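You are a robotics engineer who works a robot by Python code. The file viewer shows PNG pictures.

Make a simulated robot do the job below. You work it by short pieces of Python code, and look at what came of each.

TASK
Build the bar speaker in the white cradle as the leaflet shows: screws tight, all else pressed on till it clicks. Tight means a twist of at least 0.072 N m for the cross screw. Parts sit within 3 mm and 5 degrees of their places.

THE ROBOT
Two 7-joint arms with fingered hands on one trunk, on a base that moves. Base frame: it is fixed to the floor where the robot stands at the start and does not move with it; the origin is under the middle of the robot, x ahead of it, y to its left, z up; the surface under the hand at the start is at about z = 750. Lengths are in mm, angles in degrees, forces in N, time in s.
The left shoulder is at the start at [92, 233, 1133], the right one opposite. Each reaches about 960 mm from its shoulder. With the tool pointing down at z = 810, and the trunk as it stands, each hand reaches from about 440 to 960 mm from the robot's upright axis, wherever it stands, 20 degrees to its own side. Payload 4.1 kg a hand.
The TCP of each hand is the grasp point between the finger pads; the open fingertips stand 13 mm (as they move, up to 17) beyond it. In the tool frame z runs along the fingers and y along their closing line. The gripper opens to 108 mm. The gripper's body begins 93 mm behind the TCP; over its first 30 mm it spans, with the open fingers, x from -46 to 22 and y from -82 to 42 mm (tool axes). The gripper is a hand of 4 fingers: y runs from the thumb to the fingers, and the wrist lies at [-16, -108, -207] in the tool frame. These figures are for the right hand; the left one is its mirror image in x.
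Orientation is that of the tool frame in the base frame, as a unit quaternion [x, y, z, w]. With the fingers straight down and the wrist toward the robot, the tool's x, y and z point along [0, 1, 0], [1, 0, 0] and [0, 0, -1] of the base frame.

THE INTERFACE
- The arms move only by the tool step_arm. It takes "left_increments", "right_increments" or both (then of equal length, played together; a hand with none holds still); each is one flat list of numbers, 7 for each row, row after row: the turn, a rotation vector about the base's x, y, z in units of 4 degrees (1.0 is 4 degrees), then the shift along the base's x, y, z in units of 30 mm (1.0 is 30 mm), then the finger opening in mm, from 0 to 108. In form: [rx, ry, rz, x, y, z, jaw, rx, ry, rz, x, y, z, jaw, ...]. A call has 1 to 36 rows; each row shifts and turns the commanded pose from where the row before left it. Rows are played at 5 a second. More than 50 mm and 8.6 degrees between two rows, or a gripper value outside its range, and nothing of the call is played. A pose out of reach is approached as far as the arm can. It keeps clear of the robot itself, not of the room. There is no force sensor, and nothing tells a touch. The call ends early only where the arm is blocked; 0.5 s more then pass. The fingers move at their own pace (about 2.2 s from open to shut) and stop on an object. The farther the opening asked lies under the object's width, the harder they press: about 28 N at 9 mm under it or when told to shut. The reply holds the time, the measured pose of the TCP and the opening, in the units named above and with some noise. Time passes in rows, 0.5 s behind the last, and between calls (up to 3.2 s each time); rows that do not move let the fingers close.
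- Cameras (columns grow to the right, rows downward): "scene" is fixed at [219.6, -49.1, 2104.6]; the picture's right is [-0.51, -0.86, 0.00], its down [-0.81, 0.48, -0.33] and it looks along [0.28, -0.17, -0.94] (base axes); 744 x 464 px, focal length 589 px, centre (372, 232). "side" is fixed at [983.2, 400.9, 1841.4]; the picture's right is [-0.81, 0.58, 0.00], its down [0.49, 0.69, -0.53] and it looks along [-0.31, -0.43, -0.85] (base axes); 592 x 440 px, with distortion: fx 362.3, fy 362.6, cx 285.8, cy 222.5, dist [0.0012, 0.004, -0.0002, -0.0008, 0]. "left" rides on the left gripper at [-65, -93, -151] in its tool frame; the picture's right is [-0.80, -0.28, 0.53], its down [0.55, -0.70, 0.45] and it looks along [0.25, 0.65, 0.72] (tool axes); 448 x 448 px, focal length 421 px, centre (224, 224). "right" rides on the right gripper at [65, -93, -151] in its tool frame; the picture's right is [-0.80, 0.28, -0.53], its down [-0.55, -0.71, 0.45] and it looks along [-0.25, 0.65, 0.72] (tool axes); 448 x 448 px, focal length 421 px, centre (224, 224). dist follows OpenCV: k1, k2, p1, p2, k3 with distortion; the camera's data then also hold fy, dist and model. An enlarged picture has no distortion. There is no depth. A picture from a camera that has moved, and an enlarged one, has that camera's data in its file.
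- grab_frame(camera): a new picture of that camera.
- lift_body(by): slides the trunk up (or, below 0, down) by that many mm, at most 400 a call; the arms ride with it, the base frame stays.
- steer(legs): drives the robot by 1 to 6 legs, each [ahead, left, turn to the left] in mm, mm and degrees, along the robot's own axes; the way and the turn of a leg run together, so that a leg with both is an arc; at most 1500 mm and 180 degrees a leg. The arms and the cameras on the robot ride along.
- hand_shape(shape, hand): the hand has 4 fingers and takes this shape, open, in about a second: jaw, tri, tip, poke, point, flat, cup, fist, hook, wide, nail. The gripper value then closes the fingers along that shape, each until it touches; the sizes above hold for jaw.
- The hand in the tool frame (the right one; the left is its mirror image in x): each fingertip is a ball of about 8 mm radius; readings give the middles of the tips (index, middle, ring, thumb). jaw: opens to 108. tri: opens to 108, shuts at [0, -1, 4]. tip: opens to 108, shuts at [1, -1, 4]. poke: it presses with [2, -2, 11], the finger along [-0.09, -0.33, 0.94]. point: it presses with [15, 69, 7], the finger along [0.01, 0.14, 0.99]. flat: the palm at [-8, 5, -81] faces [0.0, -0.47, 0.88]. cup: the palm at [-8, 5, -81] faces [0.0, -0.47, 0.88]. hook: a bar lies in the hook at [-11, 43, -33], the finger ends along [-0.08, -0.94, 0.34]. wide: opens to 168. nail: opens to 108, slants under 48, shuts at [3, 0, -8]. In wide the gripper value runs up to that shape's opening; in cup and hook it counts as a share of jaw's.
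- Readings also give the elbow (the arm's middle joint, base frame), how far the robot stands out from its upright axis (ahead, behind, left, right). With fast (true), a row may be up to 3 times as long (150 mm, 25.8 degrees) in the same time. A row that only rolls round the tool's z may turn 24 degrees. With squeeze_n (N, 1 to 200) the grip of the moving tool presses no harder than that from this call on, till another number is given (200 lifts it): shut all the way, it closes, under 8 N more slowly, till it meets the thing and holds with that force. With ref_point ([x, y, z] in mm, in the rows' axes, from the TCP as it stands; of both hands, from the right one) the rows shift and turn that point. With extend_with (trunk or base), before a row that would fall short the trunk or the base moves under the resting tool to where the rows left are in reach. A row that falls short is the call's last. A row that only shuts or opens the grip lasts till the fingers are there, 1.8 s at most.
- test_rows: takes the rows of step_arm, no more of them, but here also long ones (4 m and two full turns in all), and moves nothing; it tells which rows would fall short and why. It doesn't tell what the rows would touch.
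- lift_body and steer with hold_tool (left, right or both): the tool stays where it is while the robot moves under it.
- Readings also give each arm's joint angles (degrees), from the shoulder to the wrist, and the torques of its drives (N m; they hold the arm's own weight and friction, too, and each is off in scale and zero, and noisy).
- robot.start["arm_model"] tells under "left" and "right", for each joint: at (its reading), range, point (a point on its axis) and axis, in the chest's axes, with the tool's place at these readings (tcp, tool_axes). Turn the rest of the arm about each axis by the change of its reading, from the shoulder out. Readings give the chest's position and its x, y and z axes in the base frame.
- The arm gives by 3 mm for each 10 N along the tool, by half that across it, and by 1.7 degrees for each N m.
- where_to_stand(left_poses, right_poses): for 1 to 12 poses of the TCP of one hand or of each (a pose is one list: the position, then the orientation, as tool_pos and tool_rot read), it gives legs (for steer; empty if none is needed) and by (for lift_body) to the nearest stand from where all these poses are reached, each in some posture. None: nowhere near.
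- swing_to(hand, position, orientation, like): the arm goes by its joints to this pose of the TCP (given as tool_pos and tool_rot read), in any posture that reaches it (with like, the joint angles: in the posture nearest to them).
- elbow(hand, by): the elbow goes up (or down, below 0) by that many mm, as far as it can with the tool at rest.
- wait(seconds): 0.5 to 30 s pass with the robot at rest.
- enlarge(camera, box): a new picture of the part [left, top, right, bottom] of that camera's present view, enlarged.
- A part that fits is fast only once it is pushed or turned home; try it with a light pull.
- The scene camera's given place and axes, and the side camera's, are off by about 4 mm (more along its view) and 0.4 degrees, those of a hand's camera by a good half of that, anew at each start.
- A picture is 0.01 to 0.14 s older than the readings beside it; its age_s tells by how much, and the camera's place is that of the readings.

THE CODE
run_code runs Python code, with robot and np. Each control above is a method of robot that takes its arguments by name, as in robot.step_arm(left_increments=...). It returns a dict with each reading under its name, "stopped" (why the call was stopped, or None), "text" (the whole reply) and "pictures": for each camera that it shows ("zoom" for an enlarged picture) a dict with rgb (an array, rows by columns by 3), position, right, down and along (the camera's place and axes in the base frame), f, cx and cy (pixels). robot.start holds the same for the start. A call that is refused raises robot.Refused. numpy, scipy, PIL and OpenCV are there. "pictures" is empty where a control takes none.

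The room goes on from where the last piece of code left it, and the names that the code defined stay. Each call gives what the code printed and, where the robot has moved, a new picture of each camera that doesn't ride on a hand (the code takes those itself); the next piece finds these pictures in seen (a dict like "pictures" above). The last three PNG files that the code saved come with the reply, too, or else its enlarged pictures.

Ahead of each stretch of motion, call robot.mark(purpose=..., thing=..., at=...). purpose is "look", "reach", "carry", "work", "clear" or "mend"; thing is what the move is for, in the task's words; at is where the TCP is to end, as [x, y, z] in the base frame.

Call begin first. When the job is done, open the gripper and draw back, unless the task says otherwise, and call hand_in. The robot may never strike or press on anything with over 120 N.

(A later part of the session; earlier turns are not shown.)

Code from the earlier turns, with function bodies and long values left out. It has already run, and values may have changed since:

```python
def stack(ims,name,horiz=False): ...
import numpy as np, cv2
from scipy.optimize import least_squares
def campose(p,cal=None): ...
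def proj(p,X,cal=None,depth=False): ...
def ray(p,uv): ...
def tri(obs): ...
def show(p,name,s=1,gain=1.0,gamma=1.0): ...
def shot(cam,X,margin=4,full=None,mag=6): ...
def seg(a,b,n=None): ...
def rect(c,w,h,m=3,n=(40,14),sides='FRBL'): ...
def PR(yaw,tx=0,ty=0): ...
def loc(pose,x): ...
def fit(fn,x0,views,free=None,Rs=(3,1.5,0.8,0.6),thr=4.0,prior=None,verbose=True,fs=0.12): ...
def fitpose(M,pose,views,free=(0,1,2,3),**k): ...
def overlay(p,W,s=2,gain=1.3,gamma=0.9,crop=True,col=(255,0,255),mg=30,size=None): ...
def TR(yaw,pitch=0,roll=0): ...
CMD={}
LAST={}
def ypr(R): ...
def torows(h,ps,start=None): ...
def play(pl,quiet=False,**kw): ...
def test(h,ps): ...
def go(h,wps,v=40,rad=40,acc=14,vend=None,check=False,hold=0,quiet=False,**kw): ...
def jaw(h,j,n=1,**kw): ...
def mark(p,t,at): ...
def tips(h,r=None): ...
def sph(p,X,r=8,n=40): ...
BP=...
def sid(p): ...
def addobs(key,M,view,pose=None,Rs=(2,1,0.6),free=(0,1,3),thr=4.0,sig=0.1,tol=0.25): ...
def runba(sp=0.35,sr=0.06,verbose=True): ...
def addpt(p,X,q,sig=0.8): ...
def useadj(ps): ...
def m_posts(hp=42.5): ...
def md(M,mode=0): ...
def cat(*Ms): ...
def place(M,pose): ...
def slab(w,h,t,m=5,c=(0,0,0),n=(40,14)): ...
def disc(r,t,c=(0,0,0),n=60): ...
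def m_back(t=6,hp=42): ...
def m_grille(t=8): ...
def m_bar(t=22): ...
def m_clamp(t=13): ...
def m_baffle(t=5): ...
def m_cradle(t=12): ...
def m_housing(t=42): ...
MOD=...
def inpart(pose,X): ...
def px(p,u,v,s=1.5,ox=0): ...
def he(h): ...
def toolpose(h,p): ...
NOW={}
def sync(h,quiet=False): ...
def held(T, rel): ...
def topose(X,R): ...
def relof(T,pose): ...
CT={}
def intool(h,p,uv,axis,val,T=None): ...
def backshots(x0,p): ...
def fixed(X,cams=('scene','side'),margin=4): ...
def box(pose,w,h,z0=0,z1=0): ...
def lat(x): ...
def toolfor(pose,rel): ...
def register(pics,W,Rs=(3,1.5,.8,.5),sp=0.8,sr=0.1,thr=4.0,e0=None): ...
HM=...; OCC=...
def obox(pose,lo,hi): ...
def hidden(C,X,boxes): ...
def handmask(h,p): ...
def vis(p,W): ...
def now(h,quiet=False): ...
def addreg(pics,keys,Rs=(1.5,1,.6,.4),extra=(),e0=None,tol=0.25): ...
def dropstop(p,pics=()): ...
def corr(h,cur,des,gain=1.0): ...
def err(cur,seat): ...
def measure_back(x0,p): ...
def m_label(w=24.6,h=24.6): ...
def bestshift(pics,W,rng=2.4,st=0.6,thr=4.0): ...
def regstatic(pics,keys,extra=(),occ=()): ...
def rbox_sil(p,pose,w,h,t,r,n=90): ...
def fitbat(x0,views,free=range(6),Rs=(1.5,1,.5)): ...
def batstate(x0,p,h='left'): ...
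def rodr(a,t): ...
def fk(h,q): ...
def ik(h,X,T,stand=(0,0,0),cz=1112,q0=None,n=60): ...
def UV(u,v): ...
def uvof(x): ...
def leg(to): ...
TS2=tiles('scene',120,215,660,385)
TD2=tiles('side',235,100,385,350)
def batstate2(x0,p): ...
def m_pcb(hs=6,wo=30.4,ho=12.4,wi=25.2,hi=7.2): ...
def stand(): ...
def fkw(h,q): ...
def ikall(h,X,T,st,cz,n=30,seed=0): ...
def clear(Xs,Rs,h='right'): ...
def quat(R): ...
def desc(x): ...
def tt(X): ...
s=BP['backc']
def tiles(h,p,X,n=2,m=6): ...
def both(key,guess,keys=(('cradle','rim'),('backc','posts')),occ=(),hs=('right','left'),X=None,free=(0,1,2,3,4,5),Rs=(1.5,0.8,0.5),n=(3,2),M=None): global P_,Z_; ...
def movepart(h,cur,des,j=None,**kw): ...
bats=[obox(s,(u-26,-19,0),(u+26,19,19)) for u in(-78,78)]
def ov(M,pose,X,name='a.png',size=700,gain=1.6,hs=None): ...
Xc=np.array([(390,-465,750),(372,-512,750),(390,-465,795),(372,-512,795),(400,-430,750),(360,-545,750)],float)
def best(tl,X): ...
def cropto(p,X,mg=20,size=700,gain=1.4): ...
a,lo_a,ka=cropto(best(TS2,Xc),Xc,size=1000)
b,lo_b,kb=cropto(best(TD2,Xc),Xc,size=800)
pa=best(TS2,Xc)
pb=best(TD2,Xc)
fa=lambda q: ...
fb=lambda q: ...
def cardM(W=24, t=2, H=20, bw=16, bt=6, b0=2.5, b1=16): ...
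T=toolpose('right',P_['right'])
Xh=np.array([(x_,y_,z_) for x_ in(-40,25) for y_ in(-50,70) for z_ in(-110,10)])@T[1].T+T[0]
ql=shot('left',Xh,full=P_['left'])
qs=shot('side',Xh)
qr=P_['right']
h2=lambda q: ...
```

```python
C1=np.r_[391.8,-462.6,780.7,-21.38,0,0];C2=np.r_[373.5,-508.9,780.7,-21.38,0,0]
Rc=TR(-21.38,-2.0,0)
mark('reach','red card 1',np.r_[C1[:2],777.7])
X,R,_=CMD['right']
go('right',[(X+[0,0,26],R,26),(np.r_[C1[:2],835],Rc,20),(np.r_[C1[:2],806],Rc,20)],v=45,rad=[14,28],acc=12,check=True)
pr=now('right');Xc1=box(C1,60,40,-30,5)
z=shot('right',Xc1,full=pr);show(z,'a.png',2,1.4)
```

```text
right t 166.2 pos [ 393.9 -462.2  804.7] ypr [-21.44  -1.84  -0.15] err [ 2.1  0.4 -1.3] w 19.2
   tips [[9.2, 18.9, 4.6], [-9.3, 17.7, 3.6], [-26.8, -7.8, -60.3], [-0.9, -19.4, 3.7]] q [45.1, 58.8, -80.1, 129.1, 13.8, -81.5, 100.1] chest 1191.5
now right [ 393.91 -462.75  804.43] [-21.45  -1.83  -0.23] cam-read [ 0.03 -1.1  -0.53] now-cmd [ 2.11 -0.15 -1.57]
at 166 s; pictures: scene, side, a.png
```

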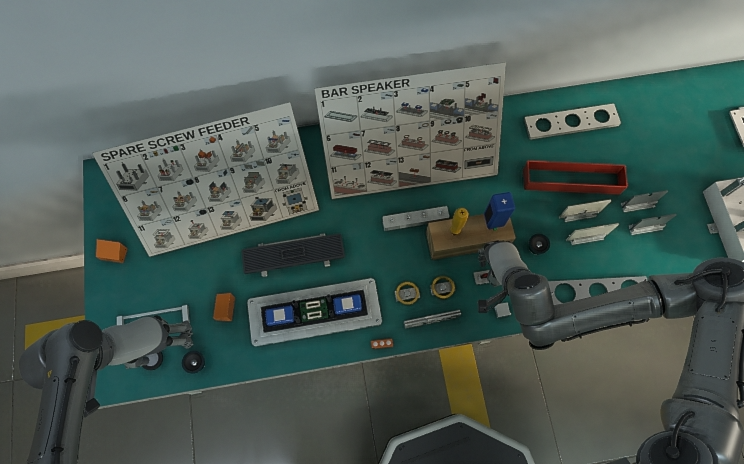

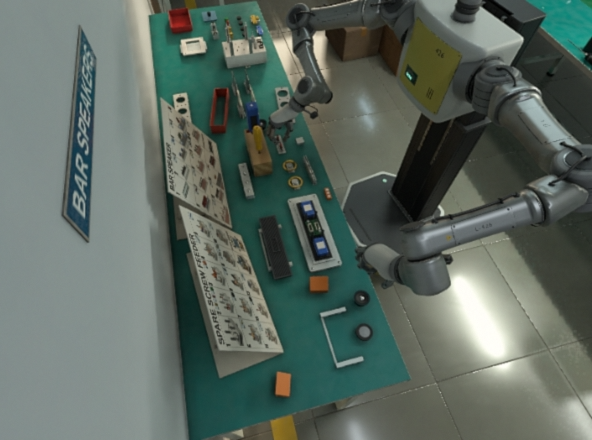

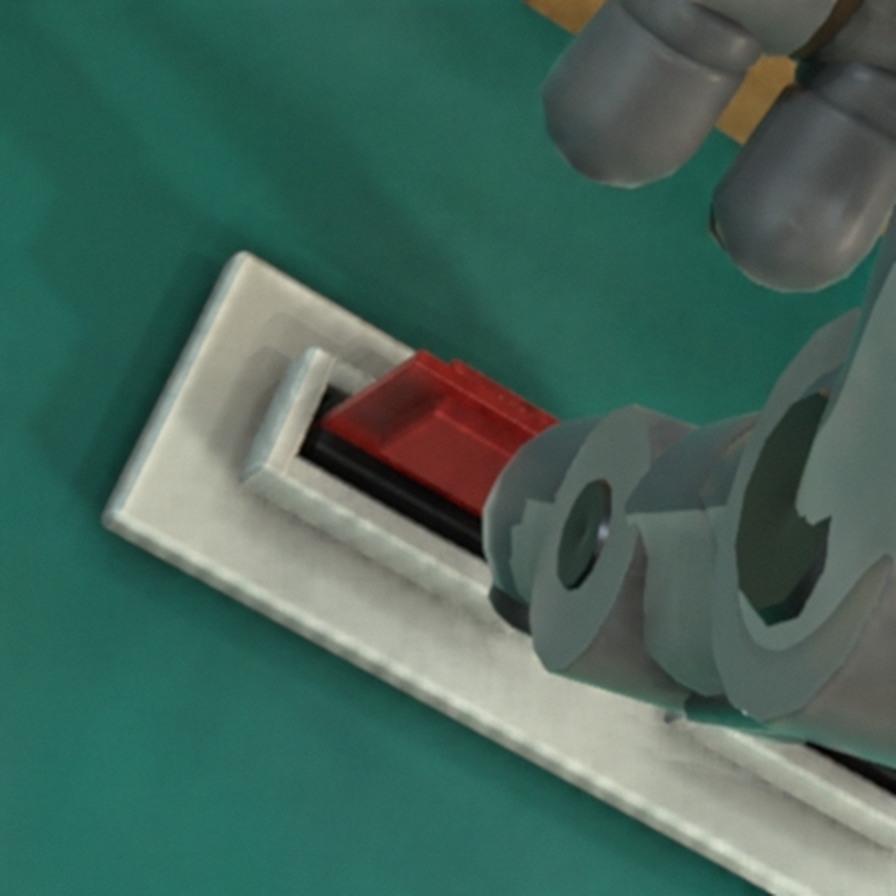

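```python
def holderM(L=100,Wd=30,hs=6,ow=30.8,ot=12.25,iw=24.9,it=7.2):
    return cat(slab(L,Wd,3,3,n=(30,12)),*[md(rect((u,0,hs),ow,ot,1.5,(10,5)),-1) for u in(-25,25)],*[md(rect((u,0,hs),iw,it,1,(10,4),'FL'),0) for u in(-25,25)])
H0=np.r_[(C1[:2]+C2[:2])/2,753.4,-21.38,0,0]
OCC[:]=[]
xh,_=fit(lambda x,k:place(holderM(x[6],x[7],x[8]),x),np.r_[H0,100,30,6],[[pa],[pb]],free=(0,1,2,3,6,7,8),Rs=(2.5,1.5,0.8,0.5))
MOD['holder']=holderM(*xh[6:9]);BP['holder']=xh[:6].copy()
regstatic([z,pr],[('holder','holder')],occ=[obox(C1,(-12,-3,-22),(12,3,0))]);OCC[:]=[]
stack([overlay(z,place(MOD['holder'],xh),s=1.6,crop=False),overlay(pa,place(MOD['holder'],xh),size=700)],'a.png',True)
hc=np.r_[loc(xh,(-25,0,0)),xh[3],0,0]
def onplane(p,uv,pose,ax,val):
    R=PR(*pose[3:6]);C=(campose(p)[0]-pose[:3])@R;d=ray(p,uv)@R;return C+(val-C[ax])/d[ax]*d
for nm,q,v in [('top far-left',(421,350),1),('top near-left',(414,358),-1),('board bottom left',(322,424),-1),('bump top near-left',(437,411),-3),('bump bottom near-left',(380,452),-3),('bump top far-left',(456,360),3),('plug top near-left',(311,427),-3.2)]:
    print(nm,onplane(z,h2(q),hc,1,v))
```

```text
[ 382.14 -485.7   753.88  -21.39    0.      0.     99.49   29.44    5.55] inliers [(108, 256, 0.14), (94, 256, 0.08)]
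reg [-0.03  0.02  0.09 -0.2  -0.17 -0.7 ] 62 / 62
top far-left [-11.67   1.    25.63]
top near-left [-12.55  -1.    27.41]
board bottom left [-12.23  -1.     8.11]
bump top near-left [-8.01 -3.   25.12]
bump bottom near-left [-7.56 -3.   13.09]
bump top far-left [-7.64  3.   23.71]
plug top near-left [-13.89  -3.2   10.96]
at 166 s; pictures: a.png
```

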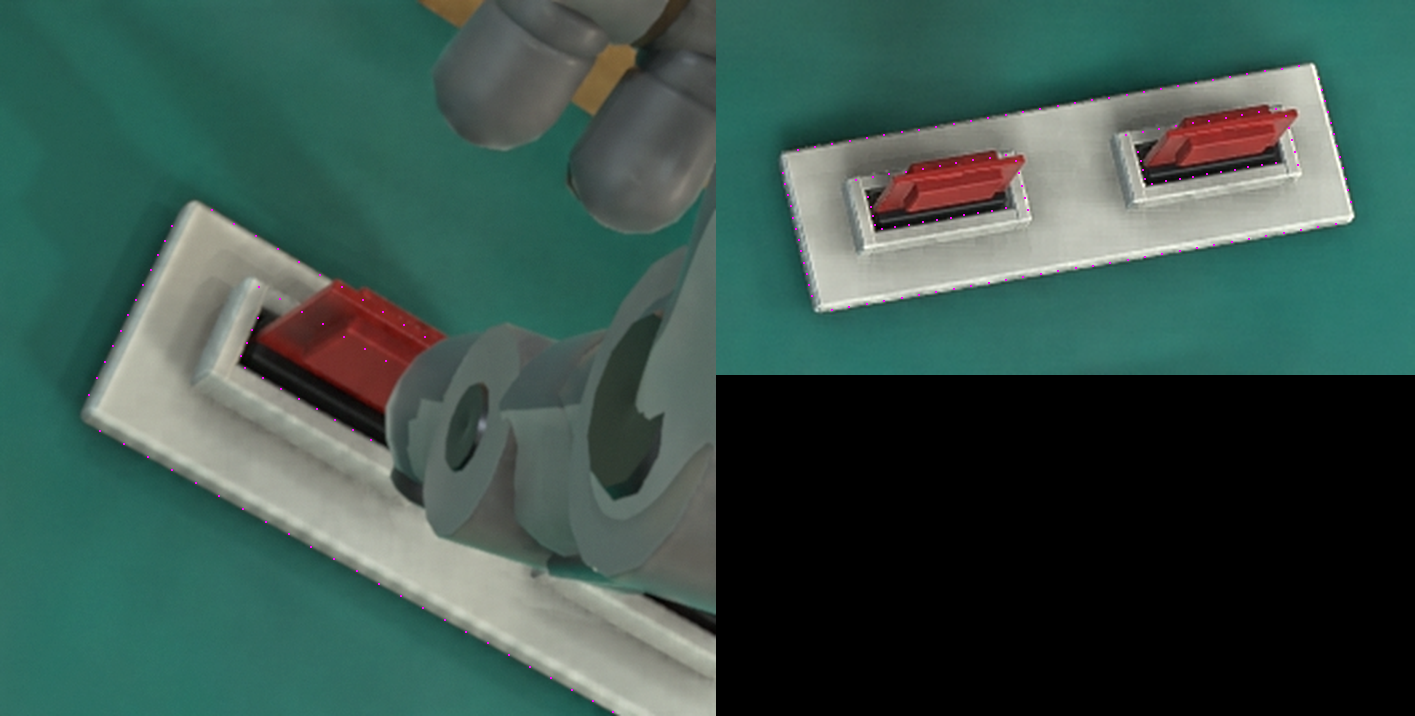

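```python
def boxedges(lo,hi,step=1.5,m=0.7,bottom=True):
    lo=np.array(lo,float);hi=np.array(hi,float);o=[]
    for ax in range(3):
        a,b=[i for i in range(3) if i!=ax];L=hi[ax]-lo[ax]
        if L<2.5:continue
        for ca in(lo[a],hi[a]):
            for cb in(lo[b],hi[b]):
                if not bottom and b==2 and cb==lo[2]:continue
                p=np.zeros(3);p[a]=ca;p[b]=cb;q=p.copy();p[ax]=lo[ax]+m;q[ax]=hi[ax]-m;o.append(seg(p,q,min(int(L/step),40)+1))
    return np.vstack(o)
def cardB(d):
    t,H,ph,pt,bw,bt,b0,b1=d
    return [((-12,-t/2,ph),(12,t/2,H)),((-12,-pt/2,0),(12,pt/2,ph)),((-bw/2,-bt/2,b0),(bw/2,bt/2,b1))]
def cardM(d):
    o=[]
    for (lo,hi),(l0,h0) in zip(cardB(d),cardB(d0)):
        E=boxedges(l0,h0);E[:,:3]=(E[:,:3]-l0)/(np.array(h0)-l0)*(np.array(hi)-lo)+lo;o.append(E)
    return md(np.vstack(o))
def selfocc(pose,Bs,e=0.15): return [obox(pose,np.array(lo)+e,np.array(hi)-e) for lo,hi in Bs]
d0=np.array([1.6,26.5,7,6.2,16,6,12,24]);K1=np.r_[loc(xh,(-25,0,0)),xh[3],0,0];K1[2]=753.6
xk=np.r_[K1,d0]
for it in range(2):
    OCC[:]=selfocc(xk[:6],cardB(xk[6:]))+[obox(K1,(-15.4,-6.1,0),(15.4,-3.6,6)),obox(K1,(-15.4,-6.1,0),(-12.4,6.1,6)),obox(K1,(-15.4,-6,-3),(15.4,6,1))]
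    xk,_=fit(lambda x,k:place(cardM(x[6:]),x),xk,[[z],[pa],[pb]],free=(0,1,6,7,8,9,10,11,12,13),Rs=(0.9,0.6,0.4),prior=[1]*6+[.4,1,1,.4,.6,.5,1,1])
W=place(cardM(xk[6:]),xk)
stack([overlay(q,W,size=520,mg=10,gain=1.6) for q in(z,pa,pb)],'a.png',True);OCC[:]=[]
print(err(xk[:6],K1))
```

```text
[ 391.78 -462.67  753.6   -21.39    0.      0.      0.39   26.3     8.1     7.59   15.26    5.26   11.73   23.77] inliers [(62, 332, 0.05), (91, 332, 0.09), (83, 332, 0.16)]
[ 391.68 -462.63  753.6   -21.39    0.      0.      0.01   27.34    8.2     7.49   15.29    5.34   11.14   24.01] inliers [(82, 332, 0.07), (138, 332, 0.15), (77, 332, 0.25)]
[0.04 0.47 0.   0.   0.   0.  ]
at 166 s; pictures: a.png
```

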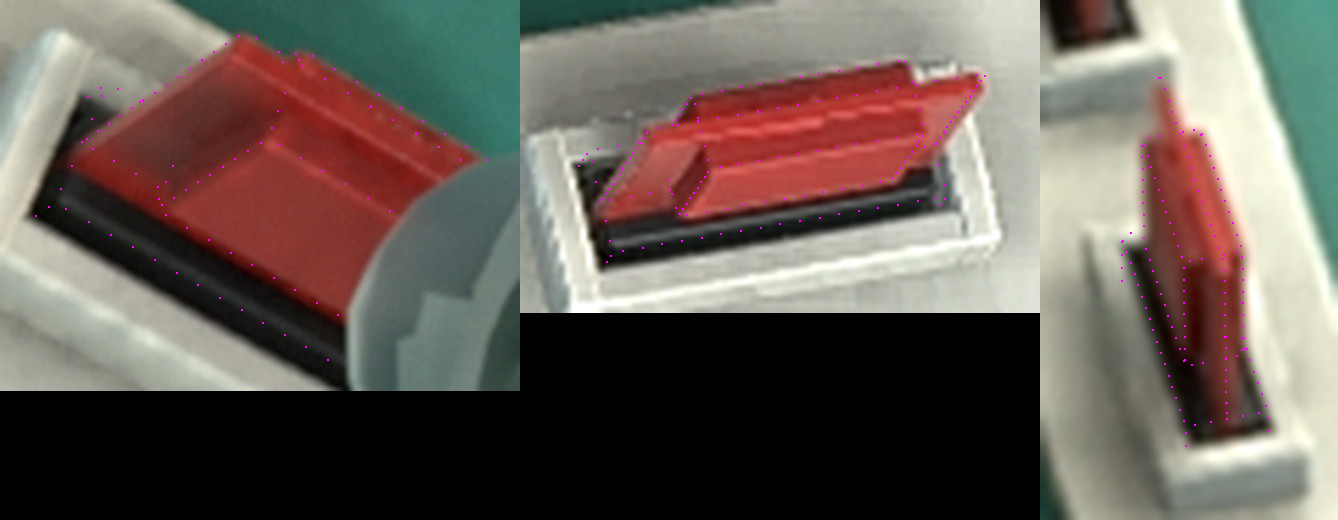

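```python
dK=np.array([1.6,26.3,8,6,15.6,5.6,11.5,23.6]);MOD['card']=cardM(dK)
K1=np.r_[xk[:2]*0.5+loc(xh,(-25,0,0))[:2]*0.5,753.6,xh[3],0,0];K2=np.r_[K1[:2]+50*PR(xh[3])[:2,0],K1[2:]]
useadj([pr]);T=toolpose('right',z);print(inpart(K1,T[0]),inpart(K1,NOW['right'][0]),inpart(K1,np.array(LAST['right_tool_pos'])))
curX=(T[0]+np.array(LAST['right_tool_pos']))/2
tg=loc(K1,(0,0,22.8))
X,R,_=CMD['right'];Xn=X+(tg-curX)
go('right',[(np.r_[Xn[:2],Xn[2]+14],R,20),(Xn,R,20)],v=12,rad=6,acc=7)
pr=now('right');z=shot('right',Xc1,full=pr);show(z,'a.png',2,1.4)
print([inpart(K1,t) for t in tips('right')[[0,1,3]]]);print(inpart(K1,CT['right'][0]))
```

```text
[-0.17  2.57 50.57] [-0.68  2.36 50.83] [-1.19  2.15 51.1 ]
right t 167.4 pos [ 390.6 -462.2  777.2] ypr [-21.44  -1.87  -0.31] err [ 1.25  0.17 -0.77] w 19.2
   tips [[9.2, 18.9, 4.6], [-9.3, 17.7, 3.6], [-26.8, -7.8, -60.3], [-0.9, -19.4, 3.7]] q [42.4, 57.3, -81.0, 126.2, 10.4, -79.7, 100.5] chest 1191.5
now right [ 390.12 -462.4   777.39] [-21.39  -1.87  -0.2 ] cam-read [-0.95 -0.41  0.38] now-cmd [ 0.77 -0.03 -0.58]
[array([-9.14, 18.12, 19.57]), array([ 9.35, 16.87, 20.63]), array([  0.92, -20.2 ,  19.27])]
[ 0.74 -1.66 23.98]
at 167 s; pictures: scene, side, a.png
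```

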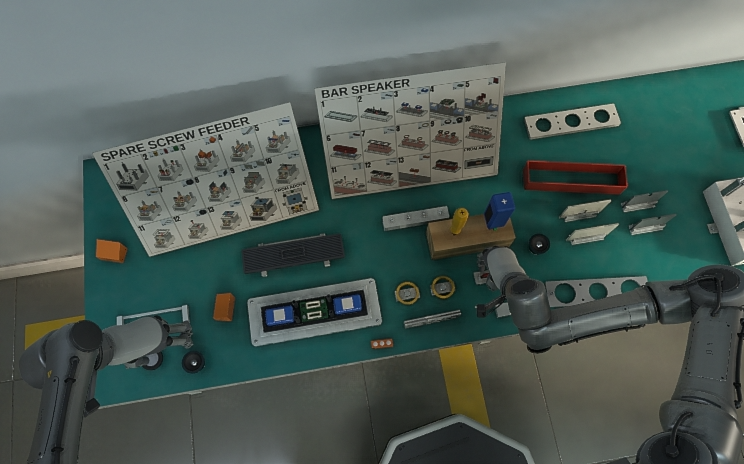

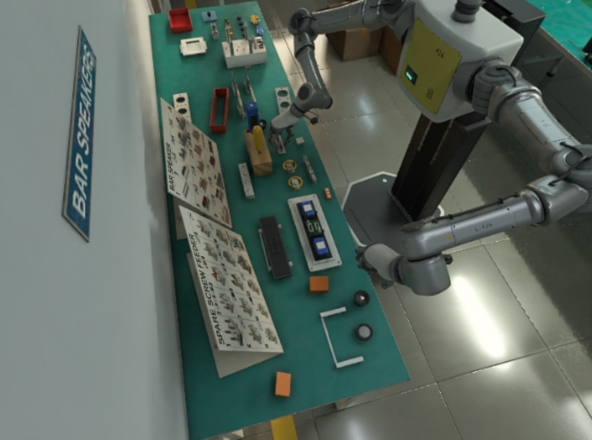

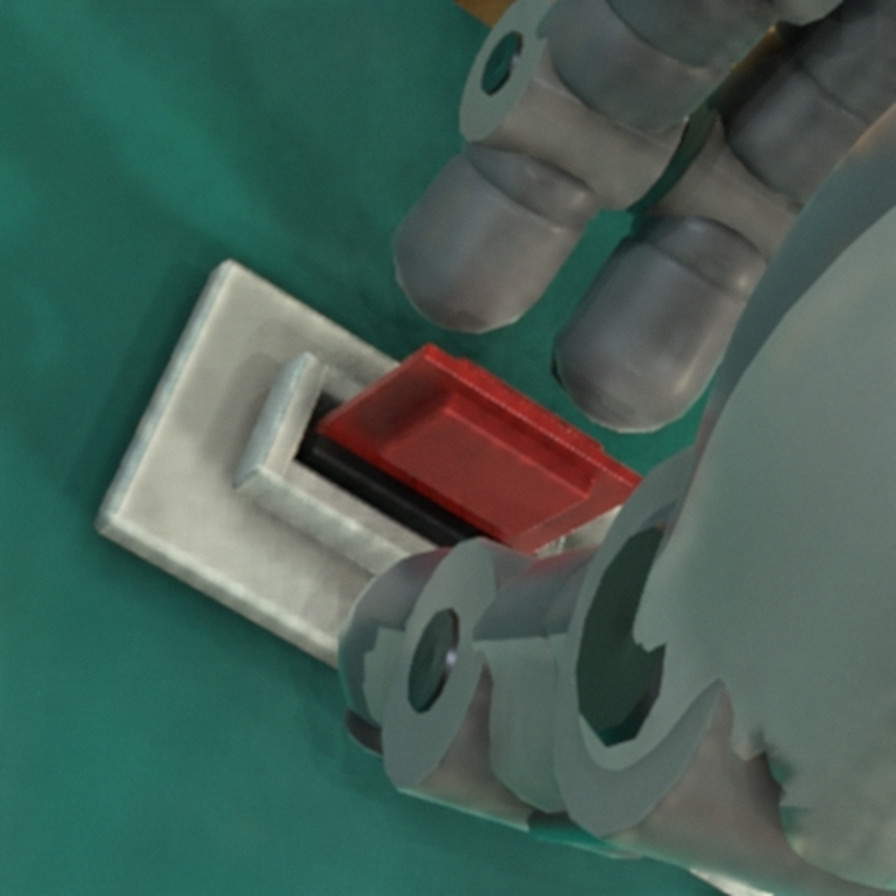

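```python
X,R,_=CMD['right'];Xn=X+PR(K1[3])@[-0.3,1.2,-2.2]
play({'right':[(Xn,R,17),(Xn,R,0),(Xn,R,0),(Xn,R,0)]},squeeze_n=16)
pr=now('right');z=shot('right',Xc1,full=pr)
regstatic([z,pr],[('holder','holder')],occ=[obox(K1,(-12,-3,0),(12,3,27))])
def fitcard(g,views,free=(0,1,2,3,4,5),Rs=(1.2,0.8,0.5),occ=(),prior=(1,1,1,2,2,2)):
    OCC[:]=selfocc(g,cardB(dK))+list(occ);x=fitpose(MOD['card'],g,views,free=free,Rs=Rs,prior=prior);return x
k=fitcard(K1,[[z]],occ=[obox(K1,(-15.4,-6.1,0),(15.4,6.1,6))]);print(err(k,K1))
overlay(z,place(MOD['card'],k),crop=False).save('a.png');OCC[:]=[]
print([inpart(K1,t) for t in tips('right')[[0,1,3]]])
```

```text
right t 169.5 pos [ 390.8 -462.3  773.6] ypr [-21.28  -1.78  -0.24] err [ 0.22  0.23 -2.17] w 1.5
   tips [[8.5, 7.6, 4.4], [-9.2, 8.8, 3.5], [-26.6, -5.5, -68.6], [0.1, -7.7, 2.8]] q [42.4, 57.1, -81.0, 125.7, 10.4, -79.3, 100.4] chest 1191.5
now right [ 390.63 -462.03  774.41] [-21.36  -1.76  -0.23] cam-read [-0.34  0.53  1.61] now-cmd [ 0.05  0.5  -1.36]
reg [-0.03  0.01  0.06  0.96 -1.28 -0.97] 37 / 37
[ 390.05 -461.69  753.21  -33.53    1.27    0.88] inliers [(12, 332, 0.06)]
[ -0.26  -1.62  -0.39 -12.14   1.27   0.88]
[array([-8.46,  7.02, 15.8 ]), array([ 9.23,  8.22, 16.81]), array([-0.04, -8.31, 16.96])]
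at 169 s; pictures: scene, side, a.png
```

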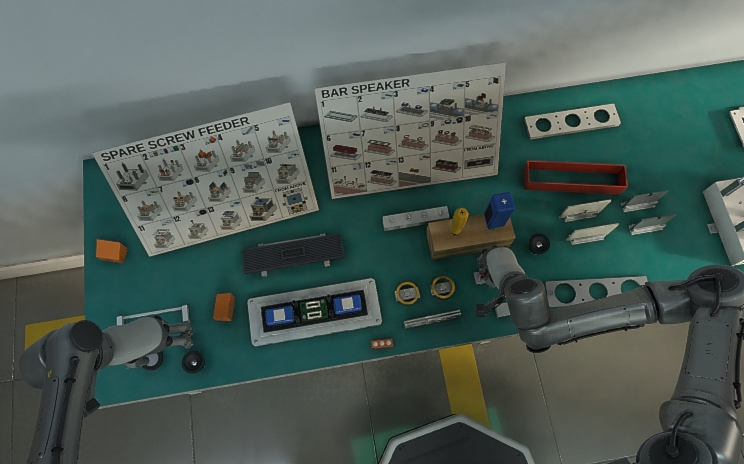

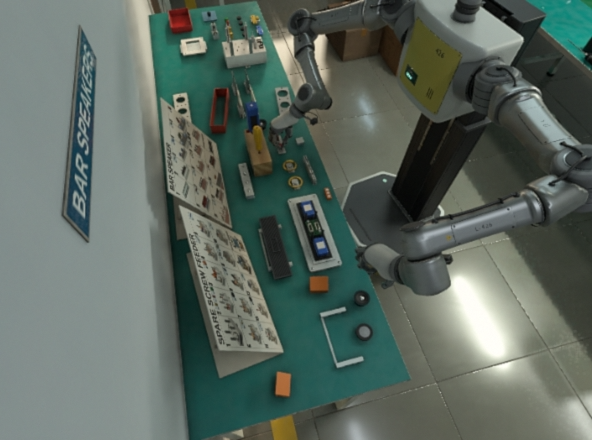

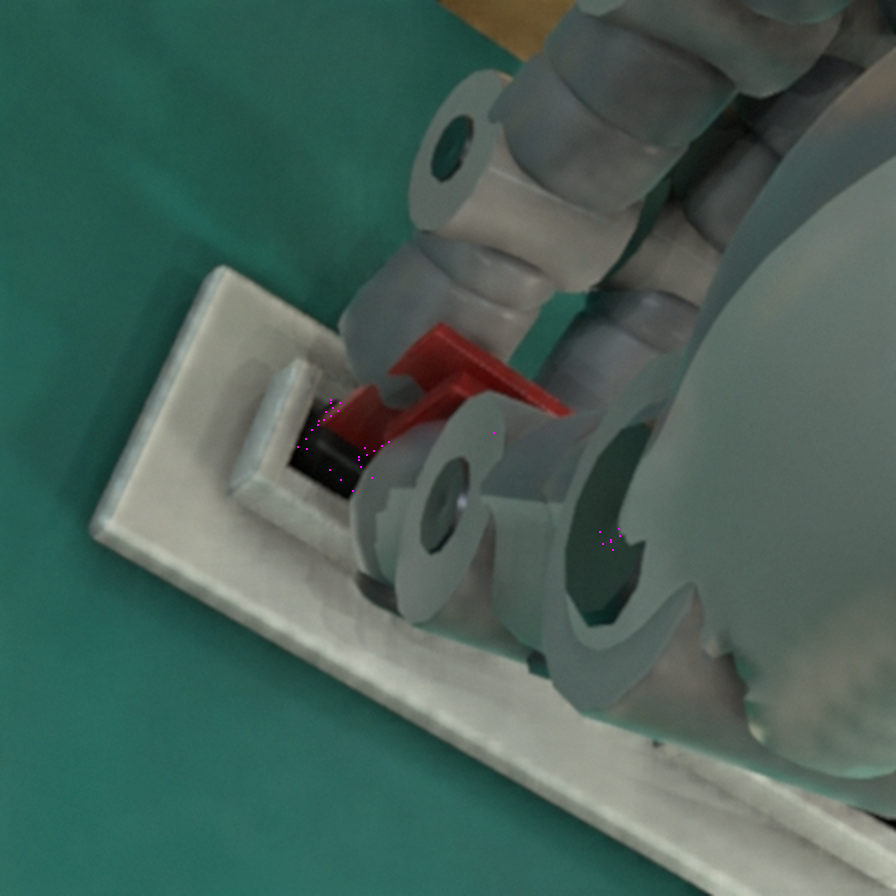

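```python
def zoom2full(p,uv): return (np.asarray(uv,float)-[p['cx'],p['cy']])*421.3/p['f']+224
THM=zoom2full(z,np.array([(346,500),(360,460),(396,430),(448,414),(478,386),(575,404),(620,365),(680,345),(896,50),(1400,400),(1400,1200),(560,700),(352,598)])/2)
BLOB=zoom2full(z,np.array([398,390])/2)
def cardmask(p):
    m=np.zeros((448,448),np.uint8);cv2.fillPoly(m,[np.round(THM).astype(np.int32)],1);cv2.circle(m,tuple(int(round(a)) for a in BLOB),4,1,-1);HM[sid(p)]=m
cardmask(pr)
k=fitcard(K1,[[z]],free=(0,1,3,4,5),occ=[obox(K1,(-15.4,-6.1,0),(15.4,6.1,6))],prior=(.3,.3,.3,1,1,1));print(err(k,K1));OCC[:]=[]
T=toolpose('right',z);rel=relof(T,k)
pc=BP['pcbc'];seat=np.r_[loc(pc,(0,12,0)),pc[3],0,0]
Xh,Rh=toolfor(seat+[0,0,16,0,0,0],rel)[:2];print(Xh,ypr(Rh))
mark('carry','red card 1',toolfor(seat,rel)[0])
X,R,_=CMD['right']
go('right',[(X+[0,0,14],R,0)],v=7,acc=6,quiet=True)
go('right',[(X+[0,0,70],R,0),(Xh+[0,0,38],Rh,0),(Xh,Rh,0)],v=42,rad=[40,25],acc=11,check=True)
pr=now('right');pl=now('left');g=held(toolpose('right',pr),rel)
P_={'right':pr,'left':pl};ov(MOD['card'],g,box(g,50,40,-18,30))
```

```text
[ 389.91 -463.39  753.6   -26.97   -2.02   -3.82] inliers [(15, 332, 0.06)]
[ 1.38 -1.13  0.   -5.58 -2.02 -3.82]
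[536.44 -79.58 815.86] [-16.    -4.13   3.38]
right t 174.8 pos [537.  -78.9 816.5] ypr [-16.31  -3.94   3.35] err [0.56 0.68 0.64] w 2.2
   tips [[10.2, 9.0, 4.0], [-8.8, 8.0, 3.4], [-26.7, -3.8, -70.7], [1.5, -6.9, 3.0]] q [66.0, 3.5, -83.0, 84.5, 22.6, -87.4, 103.9] chest 1192.0
now right [537.07 -79.56 816.46] [-16.32  -3.96   3.4 ] cam-read [ 0.14 -1.32 -0.07] now-cmd [0.63 0.02 0.61]
now left [561.11 212.63 964.78] [-90.01  -0.14  -0.19] cam-read [ 1.21 -1.53 -1.24] now-cmd [-1.33  1.78 -0.86]
at 175 s; pictures: scene, side, a.png
```

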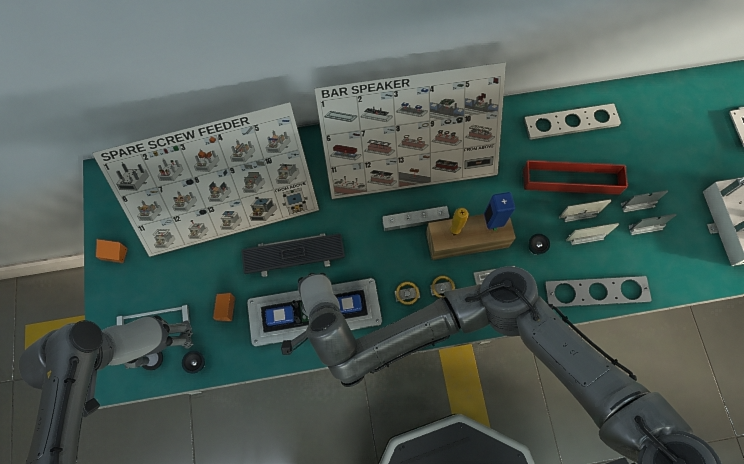

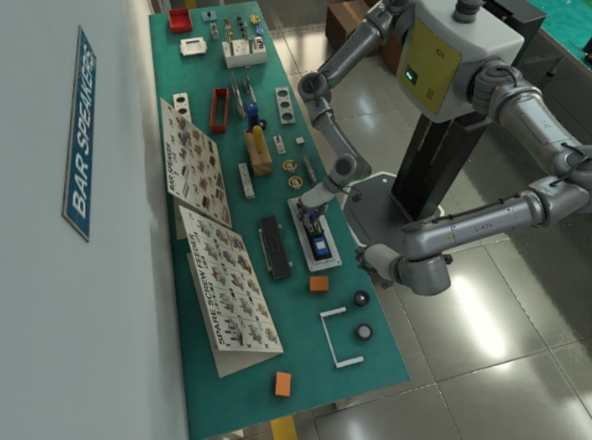

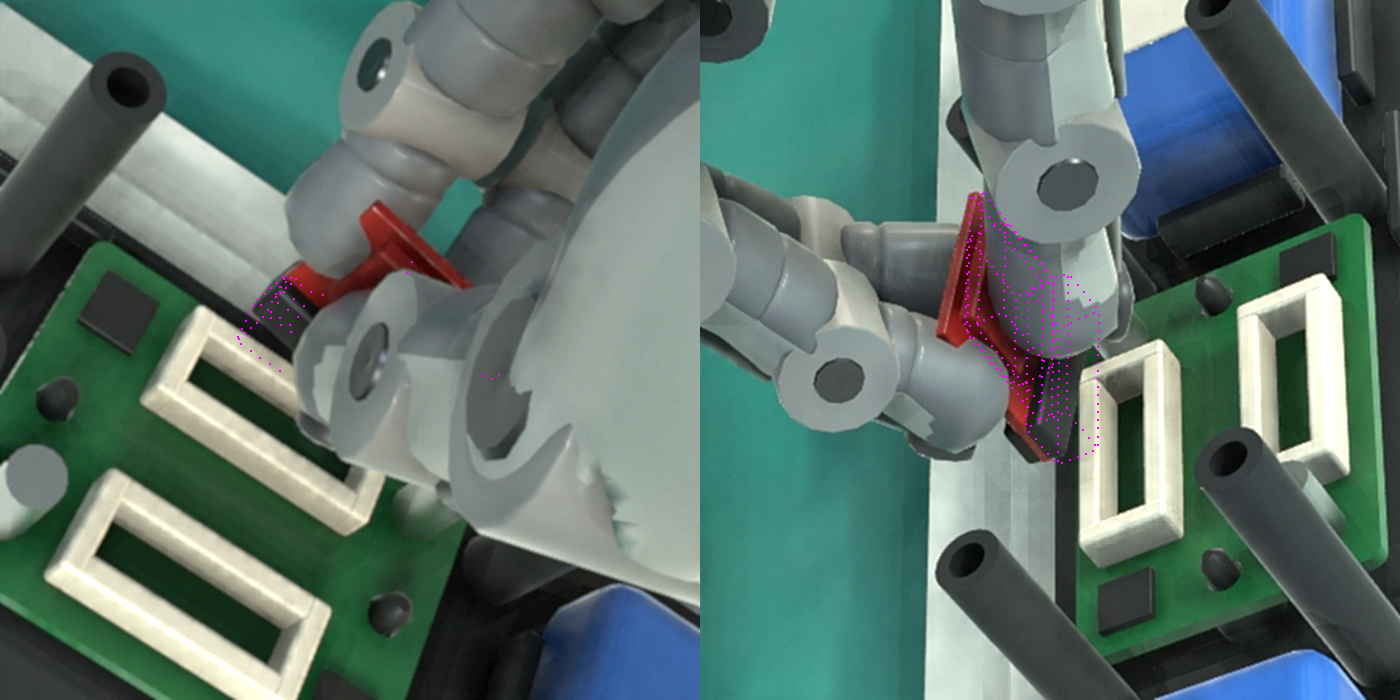

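```python
zr=tiles('right',pr,box(s,260,90,-10,42),3);zl=tiles('left',pl,box(s,260,90,-10,60),2)
hand=[obox(g,(-25,-60,0),(35,60,160))]
regstatic(zr+[pr],[('cradle','rim'),('backc','posts'),('pcbc','pcb')],occ=bats+[obox(g,(-14,-4,0),(14,4,28))]);regstatic(zl+[pl],[('cradle','rim'),('backc','posts'),('pcbc','pcb')],occ=bats+hand);OCC[:]=[]
qr=shot('right',box(g,24,8,0,27),full=pr);ql=shot('left',box(g,24,8,0,27),full=pl);useadj([qr,ql])
show(qr,'a.png',2,2.0);show(ql,'b.png',2,2.0)
```

```text
reg [-0.01 -0.02  0.03  0.2  -0.44 -0.53] 197 / 208
reg [ 0.01  0.02 -0.12 -0.16  0.14  0.46] 180 / 213
at 175 s; pictures: a.png, b.png
```

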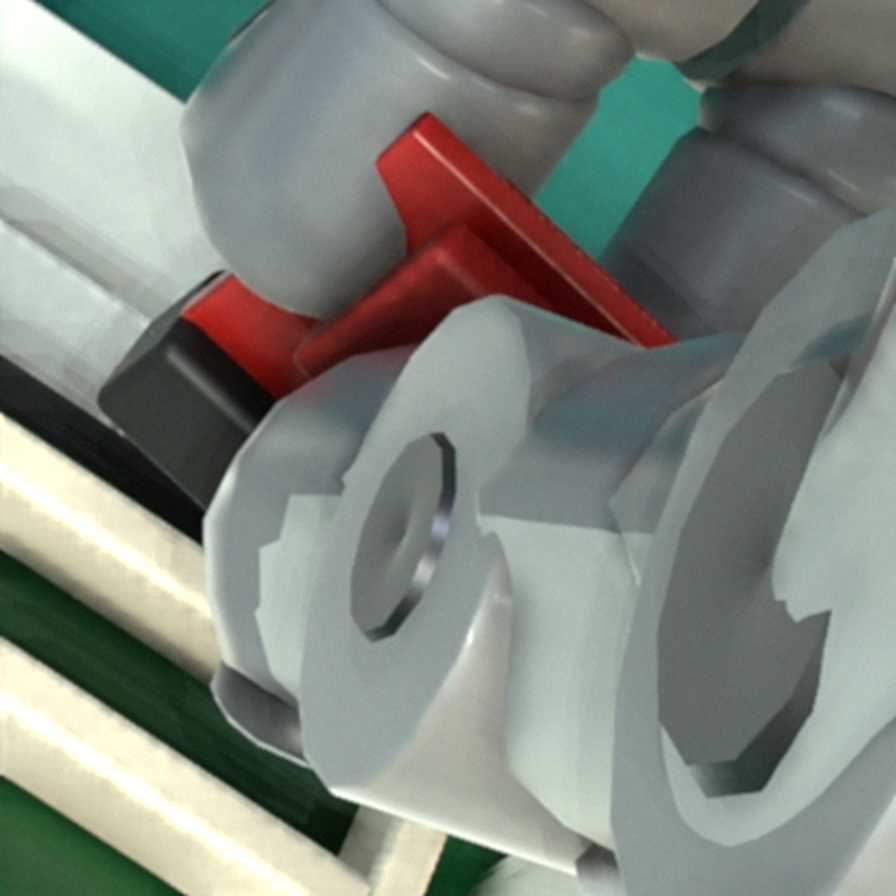

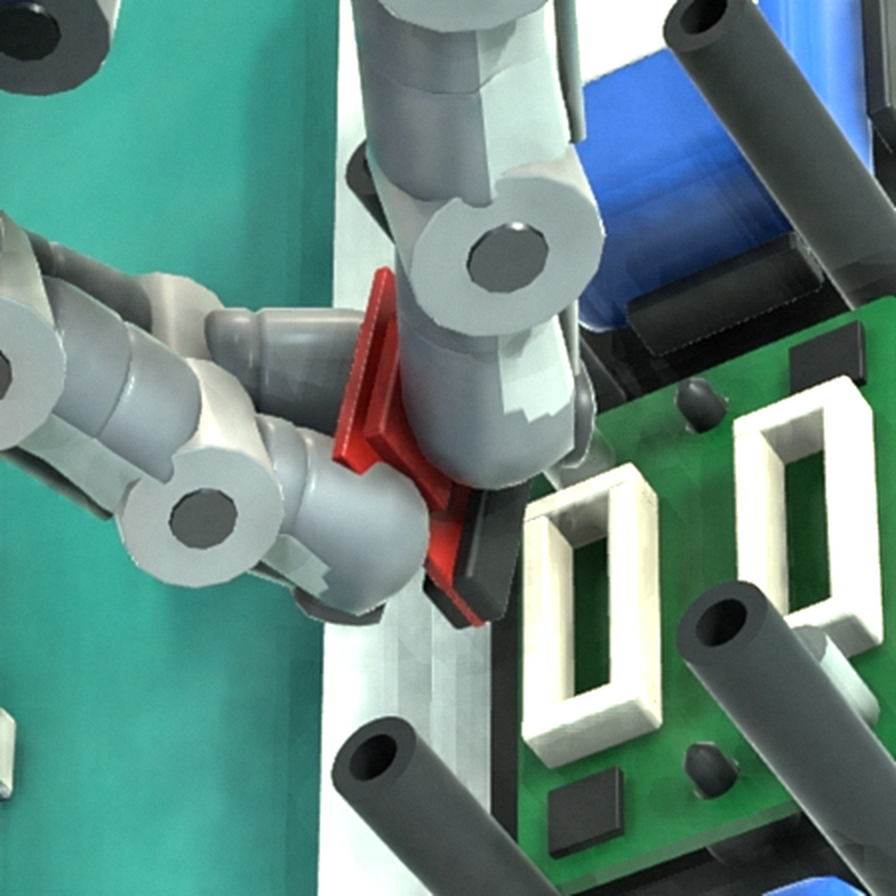

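```python
def ptfit(obs,x0):
    f=lambda x:np.concatenate([(proj(p,loc(x,X))-np.array(q)/2)*proj(p,loc(x,X),depth=True)[1]/p['f'] for p,q,X in obs])
    r=least_squares(f,x0,loss='soft_l1',f_scale=0.3);print(r.x,'res',np.linalg.norm(f(r.x).reshape(-1,2),axis=1));return r.x
for nm,a_,b_ in [('tl',(423,117),(338,459)),('bump',(442,250),(380,432)),('plug top',(172,345),(468,592)),('plug bot',(102,402),(503,617))]:
    X_,e_=tri([(qr,h2(a_)),(ql,h2(b_))]);print(nm,inpart(seat,X_),e_)
obs=[(qr,(423,117),(-12,0,26.3)),(qr,(442,250),(-7.8,-2.8,23.6)),(qr,(298,358),(-7.8,-2.8,11.5)),(qr,(172,345),(-12,-3,8)),(qr,(102,402),(-12,-3,0)),(qr,(220,272),(-12,3,8)),
 (ql,(338,459),(-12,0,26.3)),(ql,(384,270),(12,0,26.3)),(ql,(380,432),(-7.8,-2.8,23.6)),(ql,(480,624),(-12,0,0)),(ql,(468,592),(-12,-3,8)),(ql,(503,617),(-12,-3,0))]
k=ptfit(obs,g);print(err(k,seat))
HM.pop(sid(pr),None)
OCC[:]=selfocc(k,cardB(dK))
stack([overlay(q,place(MOD['card'],k),s=1.6,crop=False,gain=1.8) for q in(qr,ql)],'a.png',True);OCC[:]=[]
T=toolpose('right',qr);print([inpart(k,t) for t in (np.array(LAST['right_fingertips'])@T[1].T+T[0])[[0,1,3]]])
```

```text
tl [-10.48   4.68  43.97] [0.11 0.11]
bump [-6.73  1.47 41.66] [0.03 0.03]
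plug top [-10.91   3.07  22.63] [0.18 0.18]
plug bot [-11.67   1.42  18.53] [0.08 0.08]
[539.08 -81.62 795.69 -31.5   -1.41   1.32] res [0.08 0.41 0.66 0.36 0.54 1.47 0.28 0.7  0.37 0.35 2.12 0.48]
[  0.68   2.2   17.49 -10.11  -1.41   1.32]
[array([-13.06,   3.34,  17.78]), array([ 5.54,  7.39, 17.7 ]), array([-0.45, -9.7 , 17.12])]
at 175 s; pictures: a.png
```

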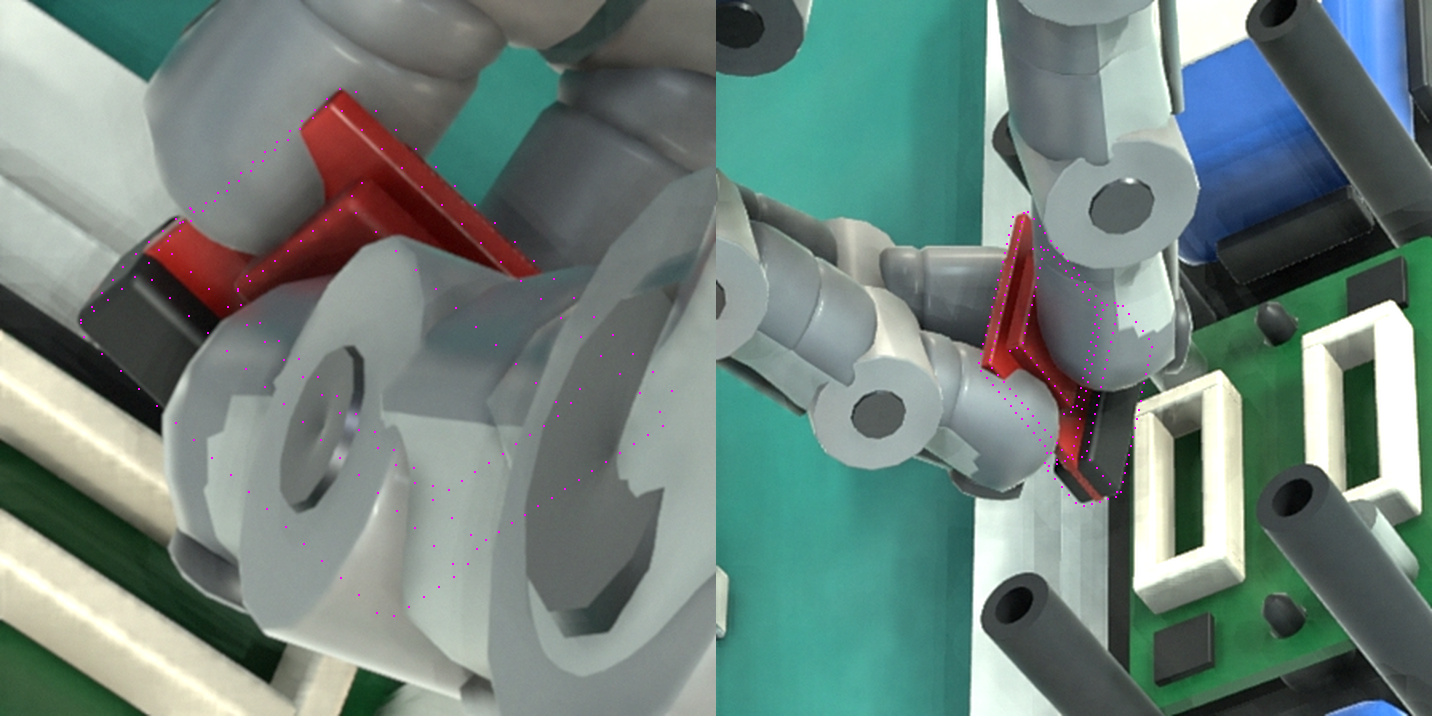

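```python
OCS=[]
def hidcap(C,X,caps):
    hid=np.zeros(len(X),bool);d=C-X;L=np.linalg.norm(d,axis=1);d=d/L[:,None]
    for A,Bq,r in caps:
        for t in np.linspace(0,1,max(2,int(np.linalg.norm(Bq-A)/4)+1)):
            P=A+(Bq-A)*t;a=np.clip(((P-X)*d).sum(1),0,L);hid|=np.linalg.norm(X+d*a[:,None]-P,axis=1)<r
    return hid
_vis0=vis
def vis(p,W):
    ok=_vis0(p,W)
    if OCS:ok&=~hidcap(campose(p)[0],W[:,:3],OCS)
    return ok
def handcaps(h,T,e=0.5):
    sx=1 if h=='right' else -1;tp=np.array(LAST[h+'_fingertips']);o=[];w=lambda a:np.asarray(a,float)@T[1].T+T[0]
    for k,mcp in((0,(9,34,-84)),(1,(-10,38,-86)),(2,(-28,34,-84))):
        t=tp[k];mcp=np.array(mcp,float)*[sx,1,1]
        if t[2]>-20:
            d=t+[0,9.5,-14.5];pp=(d+mcp)/2+[0,8+(40-min(t[1],40))*0.15+(8 if k else 0),8];o+=[(w(t),w(d),8+e),(w(d),w(d),11+e),(w(d),w(pp),9+e),(w(pp),w(mcp),11+e)]
        else:o+=[(w(t),w([t[0],0,-43]),9),(w([t[0],0,-43]),w([t[0],26,-42]),10),(w([t[0],26,-42]),w(mcp),11)]
    t=tp[3];d=t+[0,-9.3,-21.4];m=np.array([sx*0,0.5*d[1]-25,-54])
    o+=[(w(t),w(d),9+e),(w(d+[3,0,0]),w(d-[3,0,0]),10.5+e),(w(d),w(m),10+e),(w(m),w(m),18),(w(m),w([0,-25,-105]),19),(w([-8*sx,20,-95]),w([-12*sx,-50,-150]),36)]
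    return o
def fitcard2(g,views,T,free=(0,1,2,3,4,5),Rs=(1.0,0.7,0.4),occ=(),d=None,prior=(1,1,1,2,2,2)):
    for v in views:
        for q in v:HM.pop(sid(q),None) if q['cam']=='right' else None
    OCC[:]=selfocc(g,cardB(dK))+list(occ);OCS[:]=handcaps('right',T)
    return fitpose(MOD['card'],g,views,free=free,Rs=Rs,prior=prior)
dK=np.array([1.6,26.3,6.5,5.8,15.6,5.6,11.5,23.6]);MOD['card']=cardM(dK)
k2=fitcard2(k,[[qr],[ql]],T);print(err(k2,seat))
stack([overlay(q,place(MOD['card'],k2),s=1.6,crop=False,gain=1.8) for q in(qr,ql)],'a.png',True);OCC[:]=[];OCS[:]=[]
```

```text
[538.81 -80.89 796.69 -32.02  -0.31   1.34] inliers [(47, 332, 0.08), (73, 332, 0.11)]
[  0.1    1.67  18.49 -10.63  -0.31   1.34]
at 175 s; pictures: a.png
```

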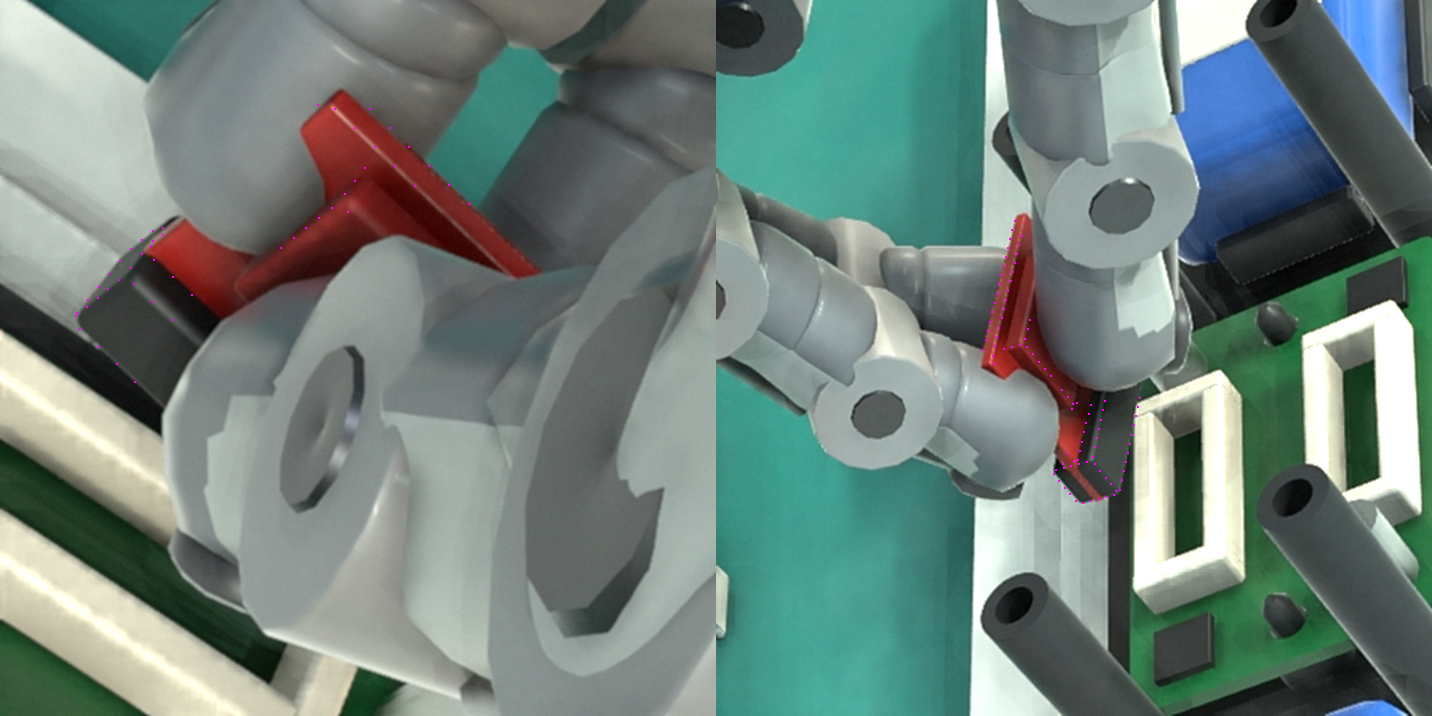

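```python
def cardlook(g,name='a.png',Rs=(1.5,1.0,0.7,0.4),others=()):
    global P_,T
    pr=now('right',True);pl=now('left',True);P_={'right':pr,'left':pl};T=toolpose('right',pr)
    zr=tiles('right',pr,box(s,260,90,-10,42),3);zl=tiles('left',pl,box(s,260,90,-10,60),2)
    oc=[obox(a,(-12,-3,0),(12,3,26.5)) for a in [g,*others]];OCS[:]=handcaps('right',T,2)
    ks=[('cradle','rim'),('backc','posts'),('pcbc','pcb')];oc+=[obox(s,(u-4.5,v-4.5,0),(u+4.5,v+4.5,41)) for u in(-39,39) for v in(-18,18)]
    regstatic(zr+[pr],ks,occ=bats+oc);regstatic(zl+[pl],ks,occ=bats+oc)
    qr=shot('right',box(g,24,8,0,27),full=pr);ql=shot('left',box(g,24,8,0,27),full=pl);useadj([qr,ql]);T=toolpose('right',qr)
    pc=BP['pcbc'];socks=[obox(pc,(-15.4,v-6.1,0),(15.4,v-3.5,6.1)) for v in(-12,12)]+[obox(pc,(-15.4,v-6.1,0),(-12.4,v+6.1,6.1)) for v in(-12,12)]+[obox(pc,(-15.4,v-6.1,0),(15.4,v+6.1,5.8)) for v in(-12,12)]
    k=fitcard2(g,[[qr],[ql]],T,Rs=Rs,occ=oc[1:]+socks);print('err',err(k,seat))
    stack([overlay(q,place(MOD['card'],k),s=1.6,crop=False,gain=1.8) for q in(qr,ql)],name,True);OCC[:]=[];OCS[:]=[]
    return k
des=seat+[0,0,8.5,0,0,0]
go('right',[movepart('right',k2,des)],v=10,acc=6)
k3=cardlook(des)
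```

```text
right t 176.7 pos [535.6 -79.4 805.8] ypr [-5.26 -4.04  2.05] err [ 0.82 -0.52 -0.05] w 1.3
   tips [[10.2, 9.0, 4.0], [-8.8, 7.5, 4.5], [-26.7, -3.8, -70.7], [1.5, -6.9, 3.0]] q [65.9, 6.3, -85.2, 86.5, 22.2, -79.7, 96.5] chest 1192.0
reg [-0.04 -0.    0.09  0.47 -0.15  0.85] 191 / 200
reg [ 0.03  0.   -0.12 -0.22 -0.02  0.34] 270 / 315
[536.56 -80.39 786.02 -20.82   0.31  -0.65] inliers [(25, 332, 0.05), (51, 332, 0.07)]
err [ 0.46 -0.6   7.82  0.57  0.31 -0.65]
at 177 s; pictures: scene, side, a.png
```

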